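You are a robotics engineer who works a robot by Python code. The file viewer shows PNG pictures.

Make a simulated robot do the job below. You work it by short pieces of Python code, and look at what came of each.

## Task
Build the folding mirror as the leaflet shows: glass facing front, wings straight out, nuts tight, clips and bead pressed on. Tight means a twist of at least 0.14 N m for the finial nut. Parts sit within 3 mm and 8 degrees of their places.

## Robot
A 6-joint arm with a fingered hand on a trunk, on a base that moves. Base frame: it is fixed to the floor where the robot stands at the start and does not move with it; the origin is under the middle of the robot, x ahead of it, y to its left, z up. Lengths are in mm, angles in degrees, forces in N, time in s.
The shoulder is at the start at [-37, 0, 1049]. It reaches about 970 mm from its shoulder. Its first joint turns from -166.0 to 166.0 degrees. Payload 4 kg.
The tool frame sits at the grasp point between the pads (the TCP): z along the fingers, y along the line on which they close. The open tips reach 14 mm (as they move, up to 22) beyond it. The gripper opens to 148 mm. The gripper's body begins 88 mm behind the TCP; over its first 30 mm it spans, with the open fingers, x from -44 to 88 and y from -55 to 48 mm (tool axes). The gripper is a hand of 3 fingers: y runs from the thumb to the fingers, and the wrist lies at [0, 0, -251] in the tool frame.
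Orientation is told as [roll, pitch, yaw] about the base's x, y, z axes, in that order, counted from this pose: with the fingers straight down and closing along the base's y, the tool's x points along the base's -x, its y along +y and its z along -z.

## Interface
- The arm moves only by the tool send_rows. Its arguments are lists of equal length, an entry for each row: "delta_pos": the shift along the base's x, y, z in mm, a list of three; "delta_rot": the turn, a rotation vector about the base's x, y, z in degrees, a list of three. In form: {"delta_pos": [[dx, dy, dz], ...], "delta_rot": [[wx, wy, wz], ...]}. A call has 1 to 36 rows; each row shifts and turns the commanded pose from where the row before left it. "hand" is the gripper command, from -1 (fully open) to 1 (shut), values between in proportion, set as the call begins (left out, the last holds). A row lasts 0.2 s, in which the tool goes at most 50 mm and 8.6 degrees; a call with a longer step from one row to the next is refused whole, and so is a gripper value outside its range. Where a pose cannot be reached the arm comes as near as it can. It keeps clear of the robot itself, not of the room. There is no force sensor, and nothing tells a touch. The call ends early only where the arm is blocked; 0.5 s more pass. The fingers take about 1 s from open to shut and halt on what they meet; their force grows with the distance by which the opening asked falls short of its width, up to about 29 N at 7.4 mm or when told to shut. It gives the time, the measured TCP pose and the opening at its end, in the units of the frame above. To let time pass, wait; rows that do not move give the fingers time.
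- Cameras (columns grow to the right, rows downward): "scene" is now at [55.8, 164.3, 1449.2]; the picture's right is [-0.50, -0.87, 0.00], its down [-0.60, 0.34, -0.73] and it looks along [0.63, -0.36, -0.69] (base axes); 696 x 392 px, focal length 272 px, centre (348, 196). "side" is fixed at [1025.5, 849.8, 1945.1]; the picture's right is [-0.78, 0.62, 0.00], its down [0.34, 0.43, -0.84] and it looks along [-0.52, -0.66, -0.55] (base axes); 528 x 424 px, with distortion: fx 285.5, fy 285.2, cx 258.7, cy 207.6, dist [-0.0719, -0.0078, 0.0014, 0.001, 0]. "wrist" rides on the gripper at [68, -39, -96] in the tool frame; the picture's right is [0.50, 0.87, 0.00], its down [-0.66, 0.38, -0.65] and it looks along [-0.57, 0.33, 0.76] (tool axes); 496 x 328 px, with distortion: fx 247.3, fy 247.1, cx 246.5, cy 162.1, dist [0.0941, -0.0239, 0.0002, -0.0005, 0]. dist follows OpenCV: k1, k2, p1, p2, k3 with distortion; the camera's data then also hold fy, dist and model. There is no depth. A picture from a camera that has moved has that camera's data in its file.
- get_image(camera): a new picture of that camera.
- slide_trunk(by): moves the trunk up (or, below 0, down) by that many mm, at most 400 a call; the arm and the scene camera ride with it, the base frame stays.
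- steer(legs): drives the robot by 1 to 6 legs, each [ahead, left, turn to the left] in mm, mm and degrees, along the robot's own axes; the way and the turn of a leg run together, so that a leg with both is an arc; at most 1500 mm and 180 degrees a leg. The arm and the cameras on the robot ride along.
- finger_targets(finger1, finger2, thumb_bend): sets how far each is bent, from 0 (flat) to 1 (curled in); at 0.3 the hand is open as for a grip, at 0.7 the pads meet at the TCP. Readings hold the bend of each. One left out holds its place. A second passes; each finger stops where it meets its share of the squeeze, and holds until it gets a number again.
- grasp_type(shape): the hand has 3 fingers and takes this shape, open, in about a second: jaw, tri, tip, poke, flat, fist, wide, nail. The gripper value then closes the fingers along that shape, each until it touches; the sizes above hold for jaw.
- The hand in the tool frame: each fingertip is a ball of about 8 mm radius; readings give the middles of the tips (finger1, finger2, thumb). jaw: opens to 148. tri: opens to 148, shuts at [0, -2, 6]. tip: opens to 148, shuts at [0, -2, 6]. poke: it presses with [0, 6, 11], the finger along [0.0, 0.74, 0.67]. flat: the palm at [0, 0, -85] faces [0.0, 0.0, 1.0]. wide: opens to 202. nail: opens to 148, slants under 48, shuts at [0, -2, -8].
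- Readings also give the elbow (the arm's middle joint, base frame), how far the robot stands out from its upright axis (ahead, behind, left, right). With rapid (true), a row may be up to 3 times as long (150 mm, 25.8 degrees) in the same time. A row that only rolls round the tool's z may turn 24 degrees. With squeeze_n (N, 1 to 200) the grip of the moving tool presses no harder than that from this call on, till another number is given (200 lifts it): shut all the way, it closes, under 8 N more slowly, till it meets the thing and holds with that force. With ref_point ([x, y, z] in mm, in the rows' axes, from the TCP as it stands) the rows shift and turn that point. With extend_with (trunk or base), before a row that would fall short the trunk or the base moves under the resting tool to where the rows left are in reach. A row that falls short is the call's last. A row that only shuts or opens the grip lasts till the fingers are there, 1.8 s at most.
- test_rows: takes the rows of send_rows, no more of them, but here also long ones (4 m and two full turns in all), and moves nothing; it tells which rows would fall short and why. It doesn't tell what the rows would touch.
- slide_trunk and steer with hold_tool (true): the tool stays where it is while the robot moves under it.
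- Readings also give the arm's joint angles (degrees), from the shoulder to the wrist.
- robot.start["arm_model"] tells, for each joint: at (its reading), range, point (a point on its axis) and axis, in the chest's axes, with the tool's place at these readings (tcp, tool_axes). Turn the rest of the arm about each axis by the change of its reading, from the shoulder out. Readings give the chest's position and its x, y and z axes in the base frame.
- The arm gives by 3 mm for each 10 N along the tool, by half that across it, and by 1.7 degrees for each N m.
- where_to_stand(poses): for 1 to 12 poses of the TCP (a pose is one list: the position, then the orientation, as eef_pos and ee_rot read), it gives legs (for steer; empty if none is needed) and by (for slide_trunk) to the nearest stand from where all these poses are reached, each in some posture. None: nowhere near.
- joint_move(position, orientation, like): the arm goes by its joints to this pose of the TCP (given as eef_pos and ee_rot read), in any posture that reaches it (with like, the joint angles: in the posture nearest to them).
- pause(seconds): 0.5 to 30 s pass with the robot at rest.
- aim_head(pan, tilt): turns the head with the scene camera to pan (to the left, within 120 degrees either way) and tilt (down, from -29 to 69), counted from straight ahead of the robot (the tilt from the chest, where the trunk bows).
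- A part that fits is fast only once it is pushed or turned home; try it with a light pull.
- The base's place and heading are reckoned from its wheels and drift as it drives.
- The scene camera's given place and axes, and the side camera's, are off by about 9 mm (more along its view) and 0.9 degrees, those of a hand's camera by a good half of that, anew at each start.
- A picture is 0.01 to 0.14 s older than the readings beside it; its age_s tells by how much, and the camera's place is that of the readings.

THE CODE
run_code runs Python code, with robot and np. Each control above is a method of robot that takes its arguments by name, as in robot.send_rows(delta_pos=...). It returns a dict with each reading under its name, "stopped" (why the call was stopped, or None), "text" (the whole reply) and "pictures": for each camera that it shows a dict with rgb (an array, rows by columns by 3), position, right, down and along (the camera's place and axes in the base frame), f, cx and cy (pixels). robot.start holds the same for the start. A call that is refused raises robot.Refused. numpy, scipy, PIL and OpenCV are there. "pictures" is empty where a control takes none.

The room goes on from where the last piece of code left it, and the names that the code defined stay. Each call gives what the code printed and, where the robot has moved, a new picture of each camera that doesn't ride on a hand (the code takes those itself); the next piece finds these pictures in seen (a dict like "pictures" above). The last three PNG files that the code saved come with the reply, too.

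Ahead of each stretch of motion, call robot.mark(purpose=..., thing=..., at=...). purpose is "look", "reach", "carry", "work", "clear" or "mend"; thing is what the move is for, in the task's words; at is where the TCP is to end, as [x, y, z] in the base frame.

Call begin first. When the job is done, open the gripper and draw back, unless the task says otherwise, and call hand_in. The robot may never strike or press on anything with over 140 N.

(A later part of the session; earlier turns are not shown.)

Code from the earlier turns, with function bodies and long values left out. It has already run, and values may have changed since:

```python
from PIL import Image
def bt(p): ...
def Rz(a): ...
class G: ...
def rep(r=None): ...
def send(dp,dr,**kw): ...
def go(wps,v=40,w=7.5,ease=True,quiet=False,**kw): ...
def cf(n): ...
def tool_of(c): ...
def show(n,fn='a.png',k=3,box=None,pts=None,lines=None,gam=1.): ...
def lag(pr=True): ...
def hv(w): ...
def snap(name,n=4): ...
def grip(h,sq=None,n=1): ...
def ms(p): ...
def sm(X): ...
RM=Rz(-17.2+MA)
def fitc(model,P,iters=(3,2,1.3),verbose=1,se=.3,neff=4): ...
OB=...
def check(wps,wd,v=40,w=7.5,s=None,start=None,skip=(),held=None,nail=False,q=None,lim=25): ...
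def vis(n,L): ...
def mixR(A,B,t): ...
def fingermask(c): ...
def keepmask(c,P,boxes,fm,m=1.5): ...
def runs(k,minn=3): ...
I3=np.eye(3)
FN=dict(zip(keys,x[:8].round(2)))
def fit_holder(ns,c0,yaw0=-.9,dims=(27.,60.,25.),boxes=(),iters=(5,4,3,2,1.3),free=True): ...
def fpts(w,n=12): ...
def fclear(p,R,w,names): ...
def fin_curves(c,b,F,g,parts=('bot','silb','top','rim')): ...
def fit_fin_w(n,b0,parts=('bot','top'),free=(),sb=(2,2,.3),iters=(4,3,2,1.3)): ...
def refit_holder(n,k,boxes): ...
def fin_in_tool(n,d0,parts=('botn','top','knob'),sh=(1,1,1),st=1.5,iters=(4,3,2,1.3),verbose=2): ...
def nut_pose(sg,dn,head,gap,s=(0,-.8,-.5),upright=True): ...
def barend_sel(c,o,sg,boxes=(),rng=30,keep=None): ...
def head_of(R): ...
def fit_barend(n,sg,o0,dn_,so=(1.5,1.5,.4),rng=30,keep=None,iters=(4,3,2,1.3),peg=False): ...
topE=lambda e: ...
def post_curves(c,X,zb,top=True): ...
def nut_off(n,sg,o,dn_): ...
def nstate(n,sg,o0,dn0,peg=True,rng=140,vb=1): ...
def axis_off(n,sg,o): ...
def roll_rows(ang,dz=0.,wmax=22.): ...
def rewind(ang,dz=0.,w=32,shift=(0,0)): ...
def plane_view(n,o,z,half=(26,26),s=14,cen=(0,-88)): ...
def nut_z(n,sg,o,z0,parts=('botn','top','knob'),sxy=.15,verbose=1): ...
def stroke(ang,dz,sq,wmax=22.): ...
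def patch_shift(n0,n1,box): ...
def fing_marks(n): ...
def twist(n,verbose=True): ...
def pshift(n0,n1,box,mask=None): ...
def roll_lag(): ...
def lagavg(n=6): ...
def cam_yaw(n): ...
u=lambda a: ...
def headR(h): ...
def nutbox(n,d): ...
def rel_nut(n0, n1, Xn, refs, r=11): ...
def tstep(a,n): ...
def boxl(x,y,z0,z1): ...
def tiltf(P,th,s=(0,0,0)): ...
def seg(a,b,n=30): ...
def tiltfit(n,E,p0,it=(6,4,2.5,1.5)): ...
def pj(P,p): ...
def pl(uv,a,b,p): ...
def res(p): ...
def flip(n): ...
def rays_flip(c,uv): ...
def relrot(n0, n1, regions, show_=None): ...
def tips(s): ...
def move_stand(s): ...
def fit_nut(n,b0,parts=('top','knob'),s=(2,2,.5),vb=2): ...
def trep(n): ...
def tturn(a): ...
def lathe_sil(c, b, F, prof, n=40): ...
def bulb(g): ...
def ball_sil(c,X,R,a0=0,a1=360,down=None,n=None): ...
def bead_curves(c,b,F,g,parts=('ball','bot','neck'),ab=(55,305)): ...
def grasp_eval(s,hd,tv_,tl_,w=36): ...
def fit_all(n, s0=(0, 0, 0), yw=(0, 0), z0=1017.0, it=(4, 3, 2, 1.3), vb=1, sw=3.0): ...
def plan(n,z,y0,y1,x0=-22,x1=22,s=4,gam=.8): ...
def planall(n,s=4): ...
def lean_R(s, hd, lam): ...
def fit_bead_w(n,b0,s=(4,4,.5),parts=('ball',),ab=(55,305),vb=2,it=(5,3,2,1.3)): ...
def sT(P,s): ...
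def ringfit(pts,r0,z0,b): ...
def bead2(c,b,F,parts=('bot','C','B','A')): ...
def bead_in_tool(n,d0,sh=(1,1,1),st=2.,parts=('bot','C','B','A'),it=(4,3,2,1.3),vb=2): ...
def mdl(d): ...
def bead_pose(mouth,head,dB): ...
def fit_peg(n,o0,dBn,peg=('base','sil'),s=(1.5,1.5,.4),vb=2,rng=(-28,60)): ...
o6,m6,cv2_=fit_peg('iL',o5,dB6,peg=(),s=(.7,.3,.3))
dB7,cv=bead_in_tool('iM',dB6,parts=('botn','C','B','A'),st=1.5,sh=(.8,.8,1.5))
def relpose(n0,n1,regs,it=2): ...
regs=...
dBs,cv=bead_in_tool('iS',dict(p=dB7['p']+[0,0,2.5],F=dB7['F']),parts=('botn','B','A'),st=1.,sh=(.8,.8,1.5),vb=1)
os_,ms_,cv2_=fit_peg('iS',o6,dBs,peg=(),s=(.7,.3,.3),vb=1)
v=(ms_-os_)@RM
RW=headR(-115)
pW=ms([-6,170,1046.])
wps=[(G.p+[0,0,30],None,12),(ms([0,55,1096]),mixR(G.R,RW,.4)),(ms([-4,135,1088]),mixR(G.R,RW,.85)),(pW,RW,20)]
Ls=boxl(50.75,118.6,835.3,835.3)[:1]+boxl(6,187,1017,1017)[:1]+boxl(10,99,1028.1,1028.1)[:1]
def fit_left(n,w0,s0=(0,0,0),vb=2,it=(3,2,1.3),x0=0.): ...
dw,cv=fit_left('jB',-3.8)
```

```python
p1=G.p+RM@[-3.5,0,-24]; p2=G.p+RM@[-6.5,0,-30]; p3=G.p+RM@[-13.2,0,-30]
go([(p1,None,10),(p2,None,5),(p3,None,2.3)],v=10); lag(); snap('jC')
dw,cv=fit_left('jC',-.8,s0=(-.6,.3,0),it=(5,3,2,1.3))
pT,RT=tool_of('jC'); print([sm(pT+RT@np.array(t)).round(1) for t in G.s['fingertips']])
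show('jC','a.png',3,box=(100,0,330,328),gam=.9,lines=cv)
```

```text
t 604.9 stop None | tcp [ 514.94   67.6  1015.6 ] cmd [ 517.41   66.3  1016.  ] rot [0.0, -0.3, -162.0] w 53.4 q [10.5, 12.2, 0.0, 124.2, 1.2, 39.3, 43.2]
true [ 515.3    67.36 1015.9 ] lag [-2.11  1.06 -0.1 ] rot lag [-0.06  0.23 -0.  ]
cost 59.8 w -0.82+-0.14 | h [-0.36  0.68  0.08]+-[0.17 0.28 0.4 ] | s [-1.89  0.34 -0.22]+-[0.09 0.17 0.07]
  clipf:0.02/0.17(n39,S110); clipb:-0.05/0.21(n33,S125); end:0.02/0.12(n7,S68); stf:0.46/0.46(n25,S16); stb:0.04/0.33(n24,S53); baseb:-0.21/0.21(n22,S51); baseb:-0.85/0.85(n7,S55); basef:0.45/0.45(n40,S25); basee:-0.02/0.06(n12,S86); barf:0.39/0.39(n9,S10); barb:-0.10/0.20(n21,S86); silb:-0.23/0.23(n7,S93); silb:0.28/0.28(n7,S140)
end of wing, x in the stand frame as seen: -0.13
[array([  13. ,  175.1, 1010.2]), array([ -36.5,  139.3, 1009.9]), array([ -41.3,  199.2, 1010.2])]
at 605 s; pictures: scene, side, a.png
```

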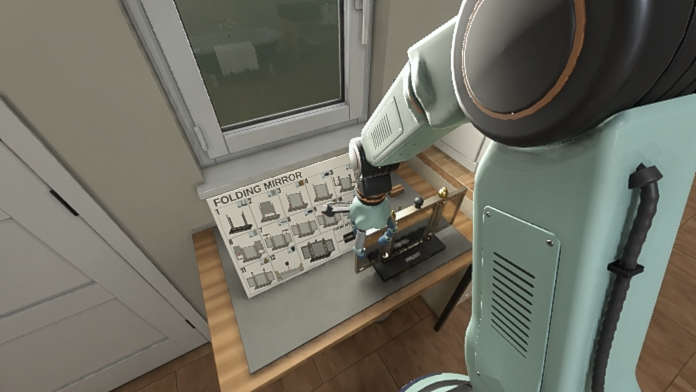

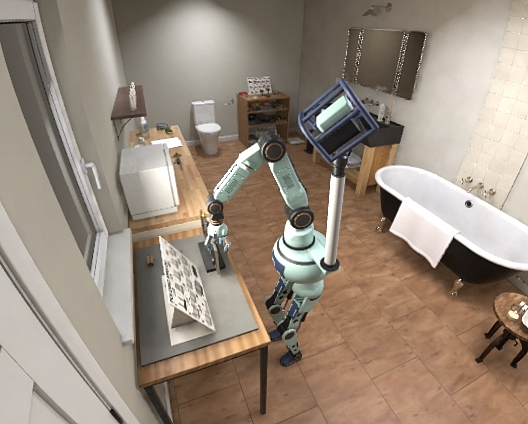

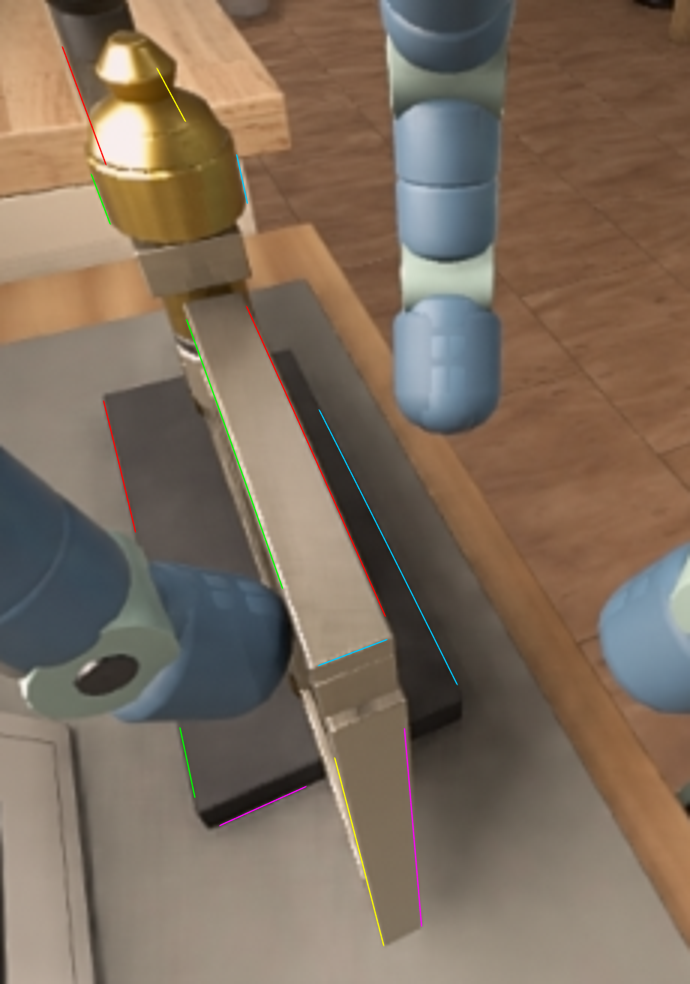

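```python
pF=bt((530,178,1128))
robot.mark(purpose='clear',thing='folding mirror',at=[float(x) for x in pF])
wps=[(G.p+RM@[7,0,5],None,4),(G.p+RM@[10,4,42],None,14),(pF,headR(-108))]
check(wps,54,lim=30)
go(wps,v=32); lag(); snap('jD')
show('jD','a.png',3,gam=.9)
show('jD','b.png',3,gam=.9,lines=vis('jD',Ls))
```

```text
wL:0.9 finger@[517.0, 66.0, 1016.0]; nutL:17.7 finger@[524.0, 66.0, 1020.0]; bar:26.3 finger@[524.0, 66.0, 1020.0]
   q end [ -6.   3.   0. 114.  -1.  58.  54.]
t 607.6 stop None | tcp [ 528.99  180.81 1126.  ] cmd [ 530.  178. 1128.] rot [-0.1, -0.1, -154.9] w 53.4 q [-6.4, 3.0, 0.0, 114.5, -0.7, 58.0, 54.3]
true [ 528.72  180.02 1125.8 ] lag [-1.28  2.02 -2.2 ] rot lag [-0.03  0.17  0.15]
at 608 s; pictures: scene, side, a.png, b.png
```

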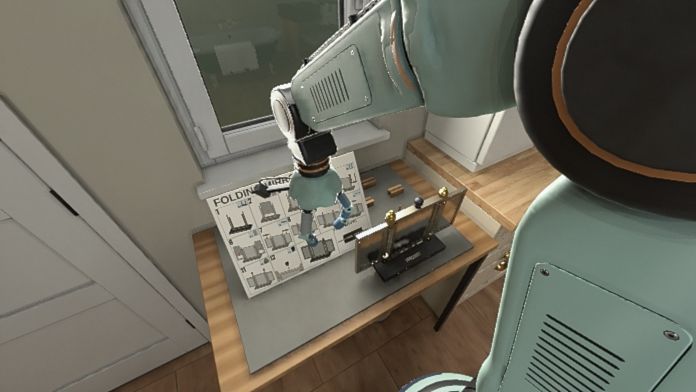

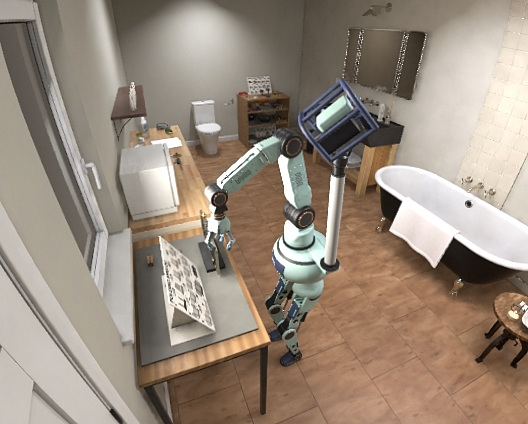

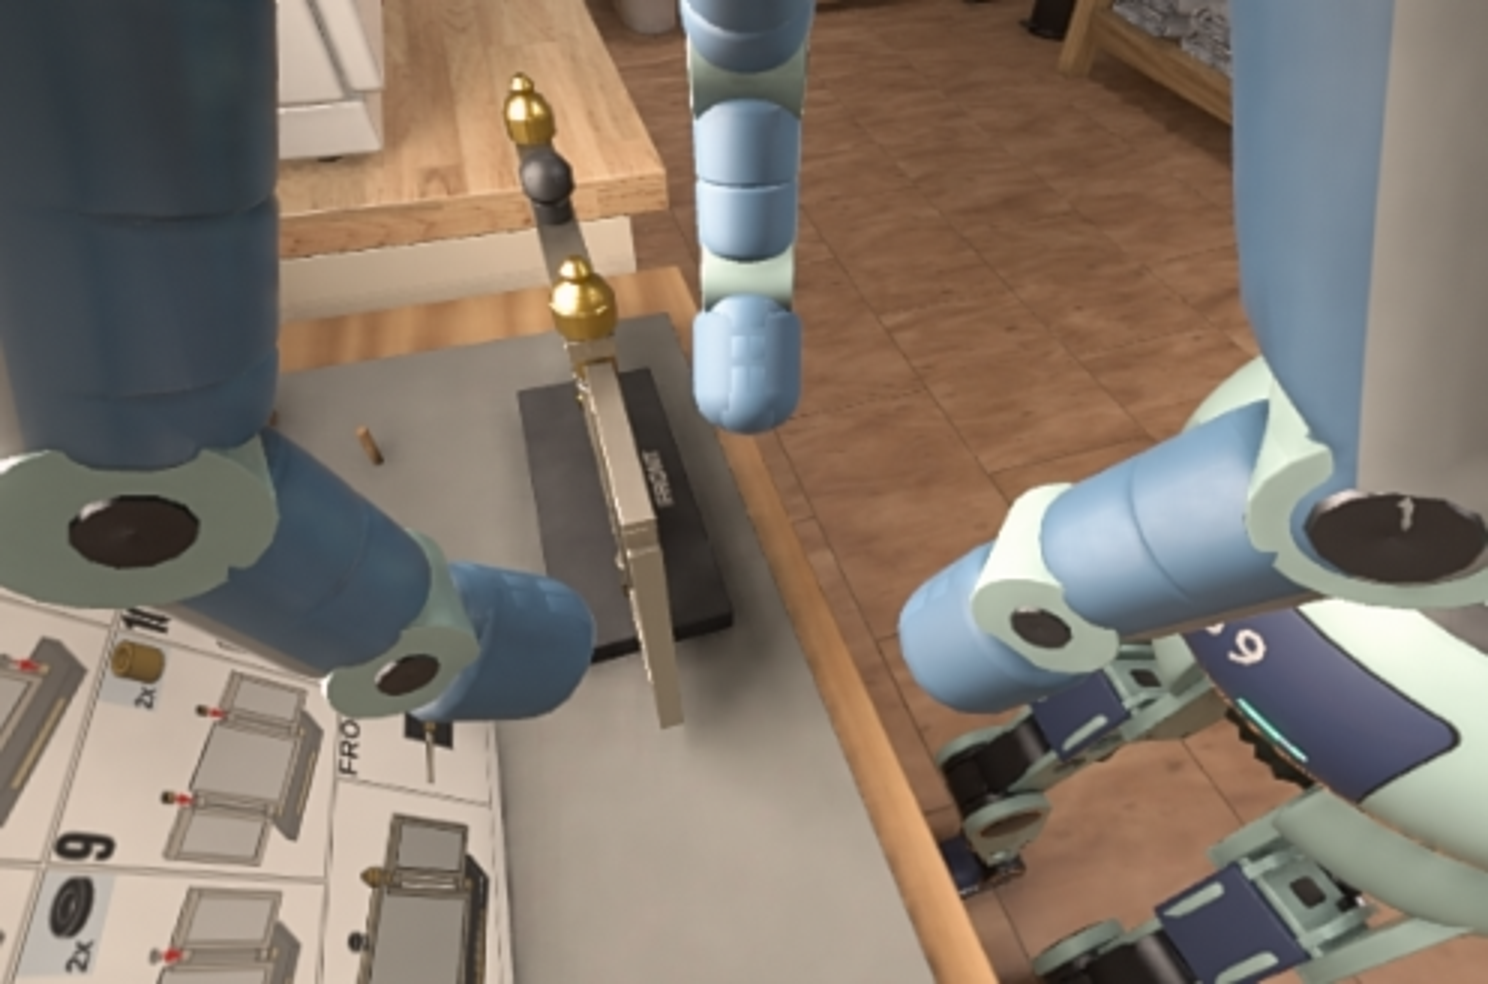

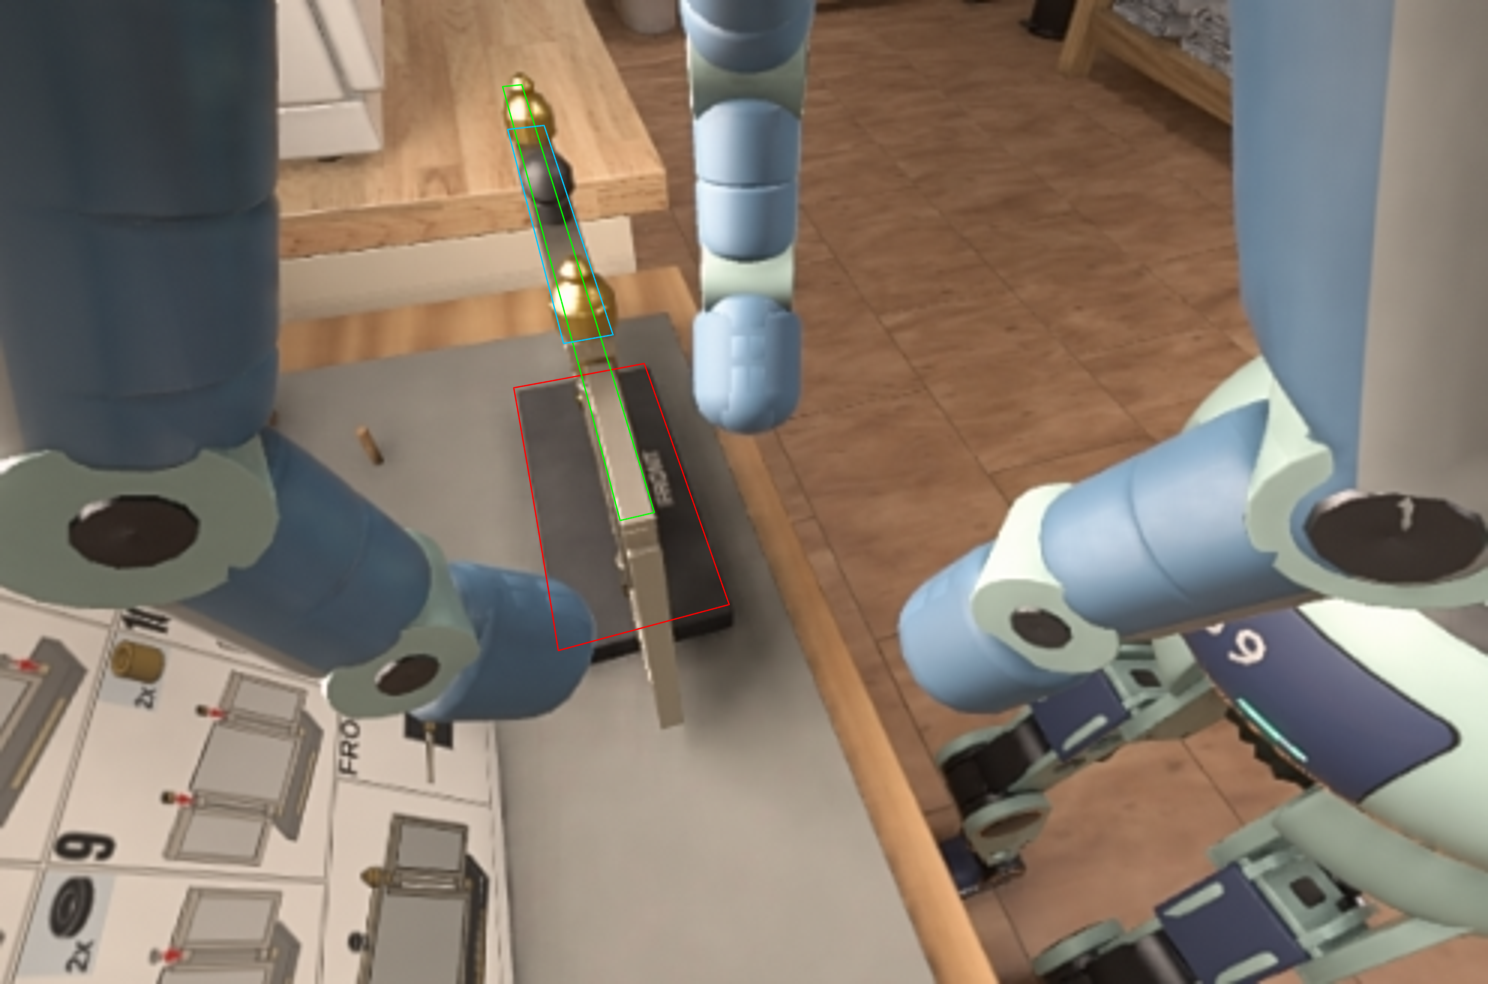

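```python
dw,cv=fit_left('jD',-.8,s0=(-1,1,0))
def wing_wire(sg,a=0,sx=0):
    W=lambda P:ms((np.asarray(P,float)-[0,sg*88,0])@Rz(a).T+[sx,sg*88,0])
    return [W(seg((-5.85,sg*98,851.4),(-5.85,sg*187.7,851.4))),W(seg((-5.85,sg*187.7,851.4),(-5.85,sg*187.7,1001))),W(seg((-5.87,sg*99,1017),(-5.87,sg*186.5,1017))),W(seg((5.87,sg*99,1017),(5.87,sg*186.5,1017)))]
ref=[ms(seg((-10,-99,1028.1),(-10,60,1028.1))),ms(seg((10,-99,1028.1),(10,60,1028.1)))]+boxl(50.75,118.6,835.3,835.3)[:1]
show('jA','a.png',5,box=(270,70,470,310),gam=.8,lines=vis('jA',wing_wire(-1)+ref))
show('jA','b.png',5,box=(270,70,470,310),gam=.8)
sc_=robot.get_image(camera='scene')['pictures']['scene']; Image.fromarray((255*(np.asarray(sc_['rgb'])/255)**.75).astype(np.uint8)).crop((340,165,490,295)).resize((1200,1040),Image.BICUBIC).save('c.png')
```

```text
cost 40.5 w -0.76+-0.26 | h [-0.07  1.01 -0.32]+-[0.31 0.44 0.44] | s [-1.21  1.66  0.  ]+-[0.16 0.3  0.13]
  clipf:0.15/0.17(n40,S130); clipb:-0.36/0.40(n40,S110); end:0.06/0.09(n7,S101); stf:0.23/0.25(n25,S34); stb:-0.04/0.15(n19,S62); baseb:-0.13/0.18(n37,S50); basef:0.45/0.45(n40,S23); basee:0.06/0.06(n6,S99); barf:-0.25/0.25(n14,S113); barb:0.12/0.13(n24,S82); silb:-0.19/0.19(n6,S53); silb:0.14/0.14(n7,S66)
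end of wing, x in the stand frame as seen: 0.01
at 608 s; pictures: a.png, b.png, c.png
```

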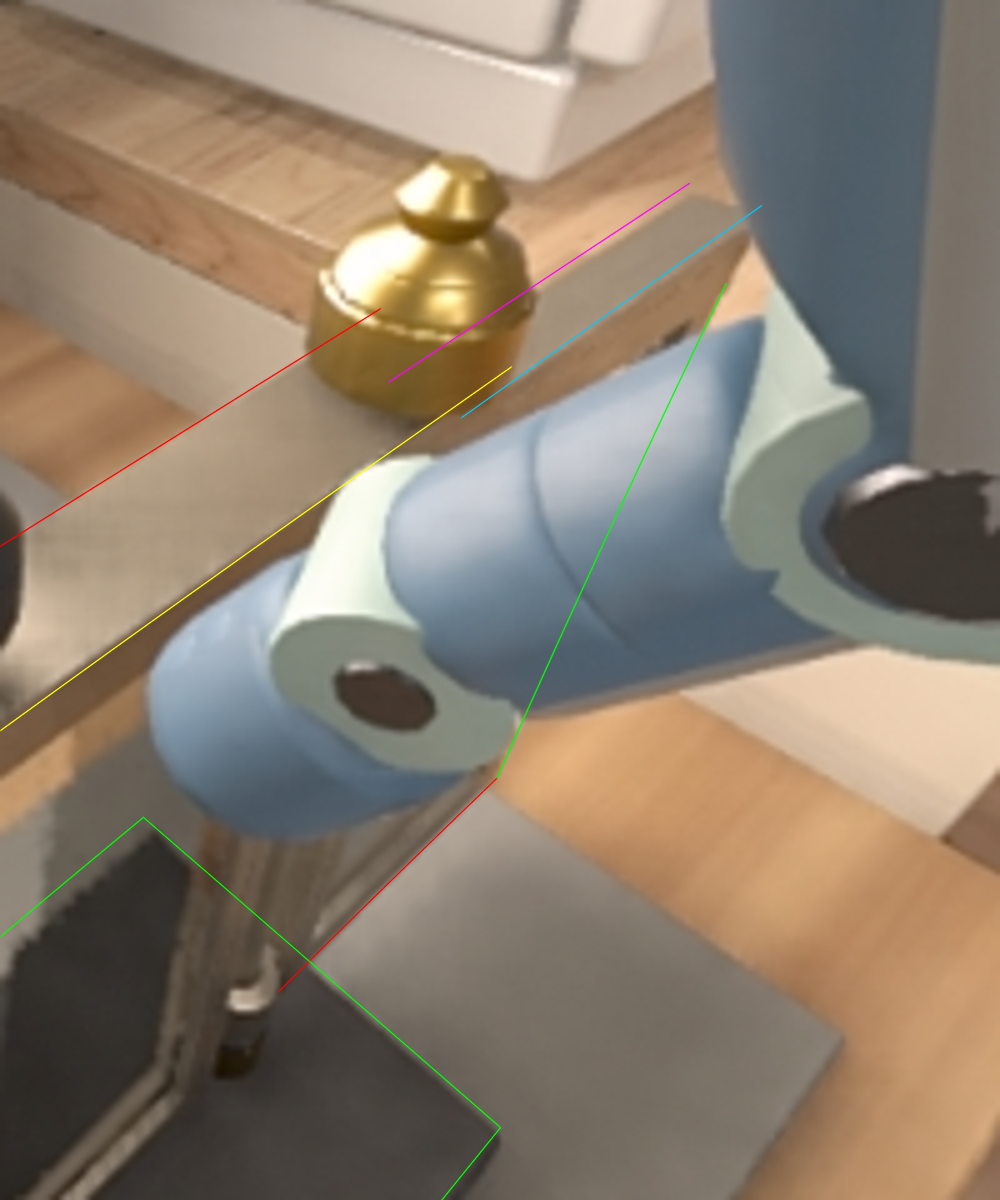

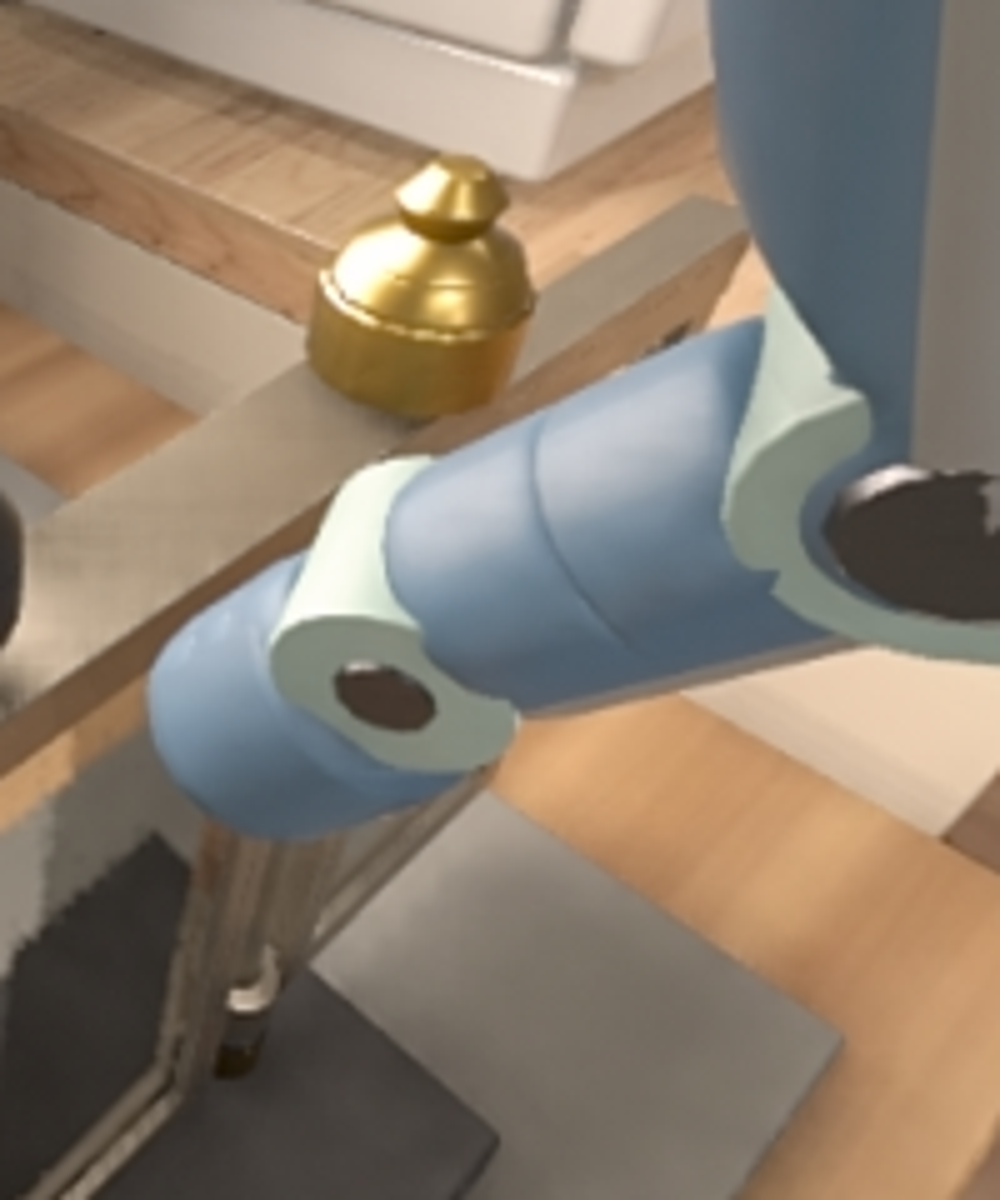

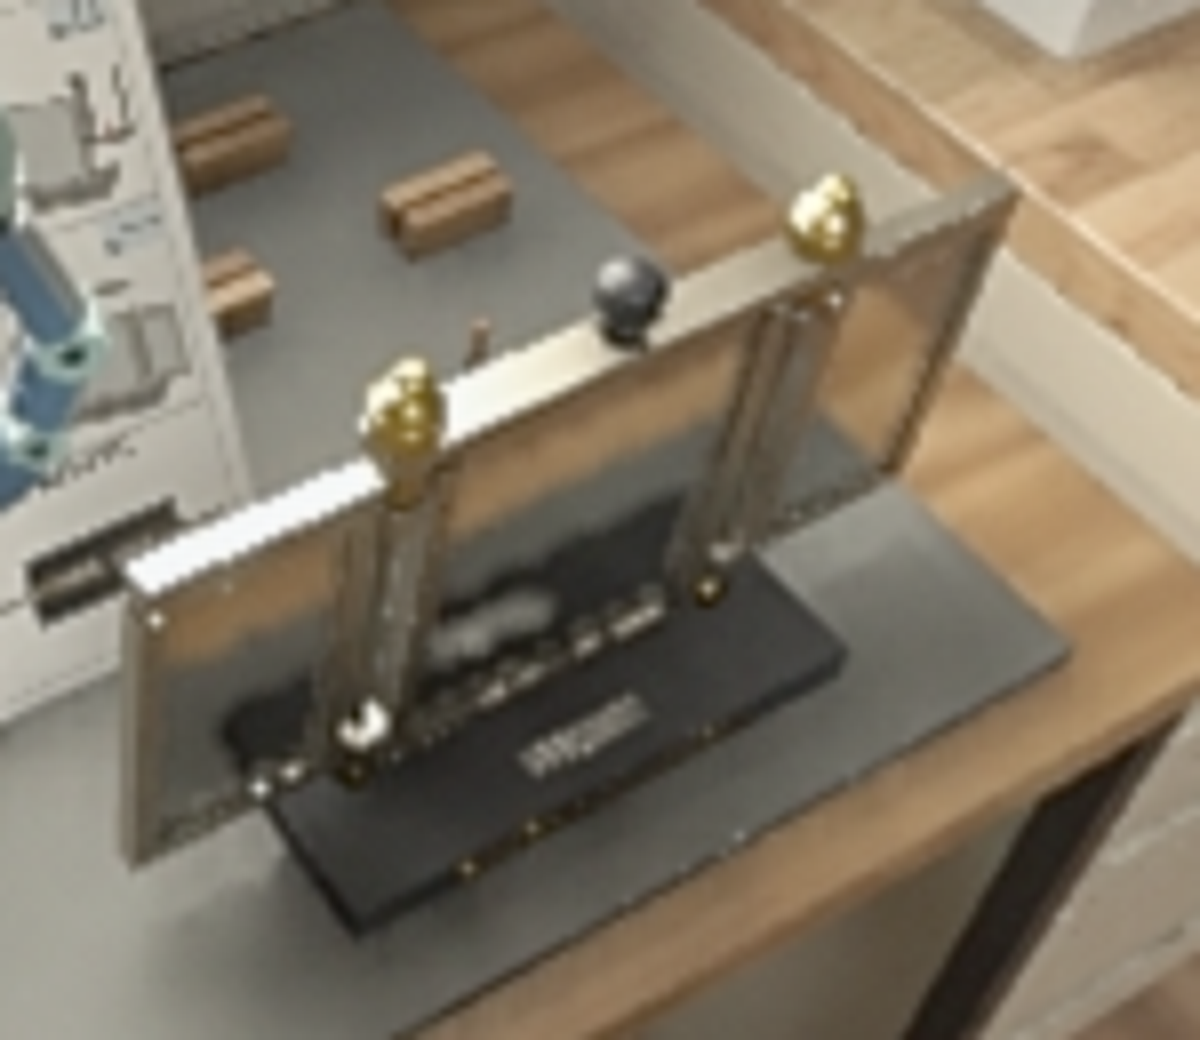

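Request:
hand_in()

```text
Handed in.
```

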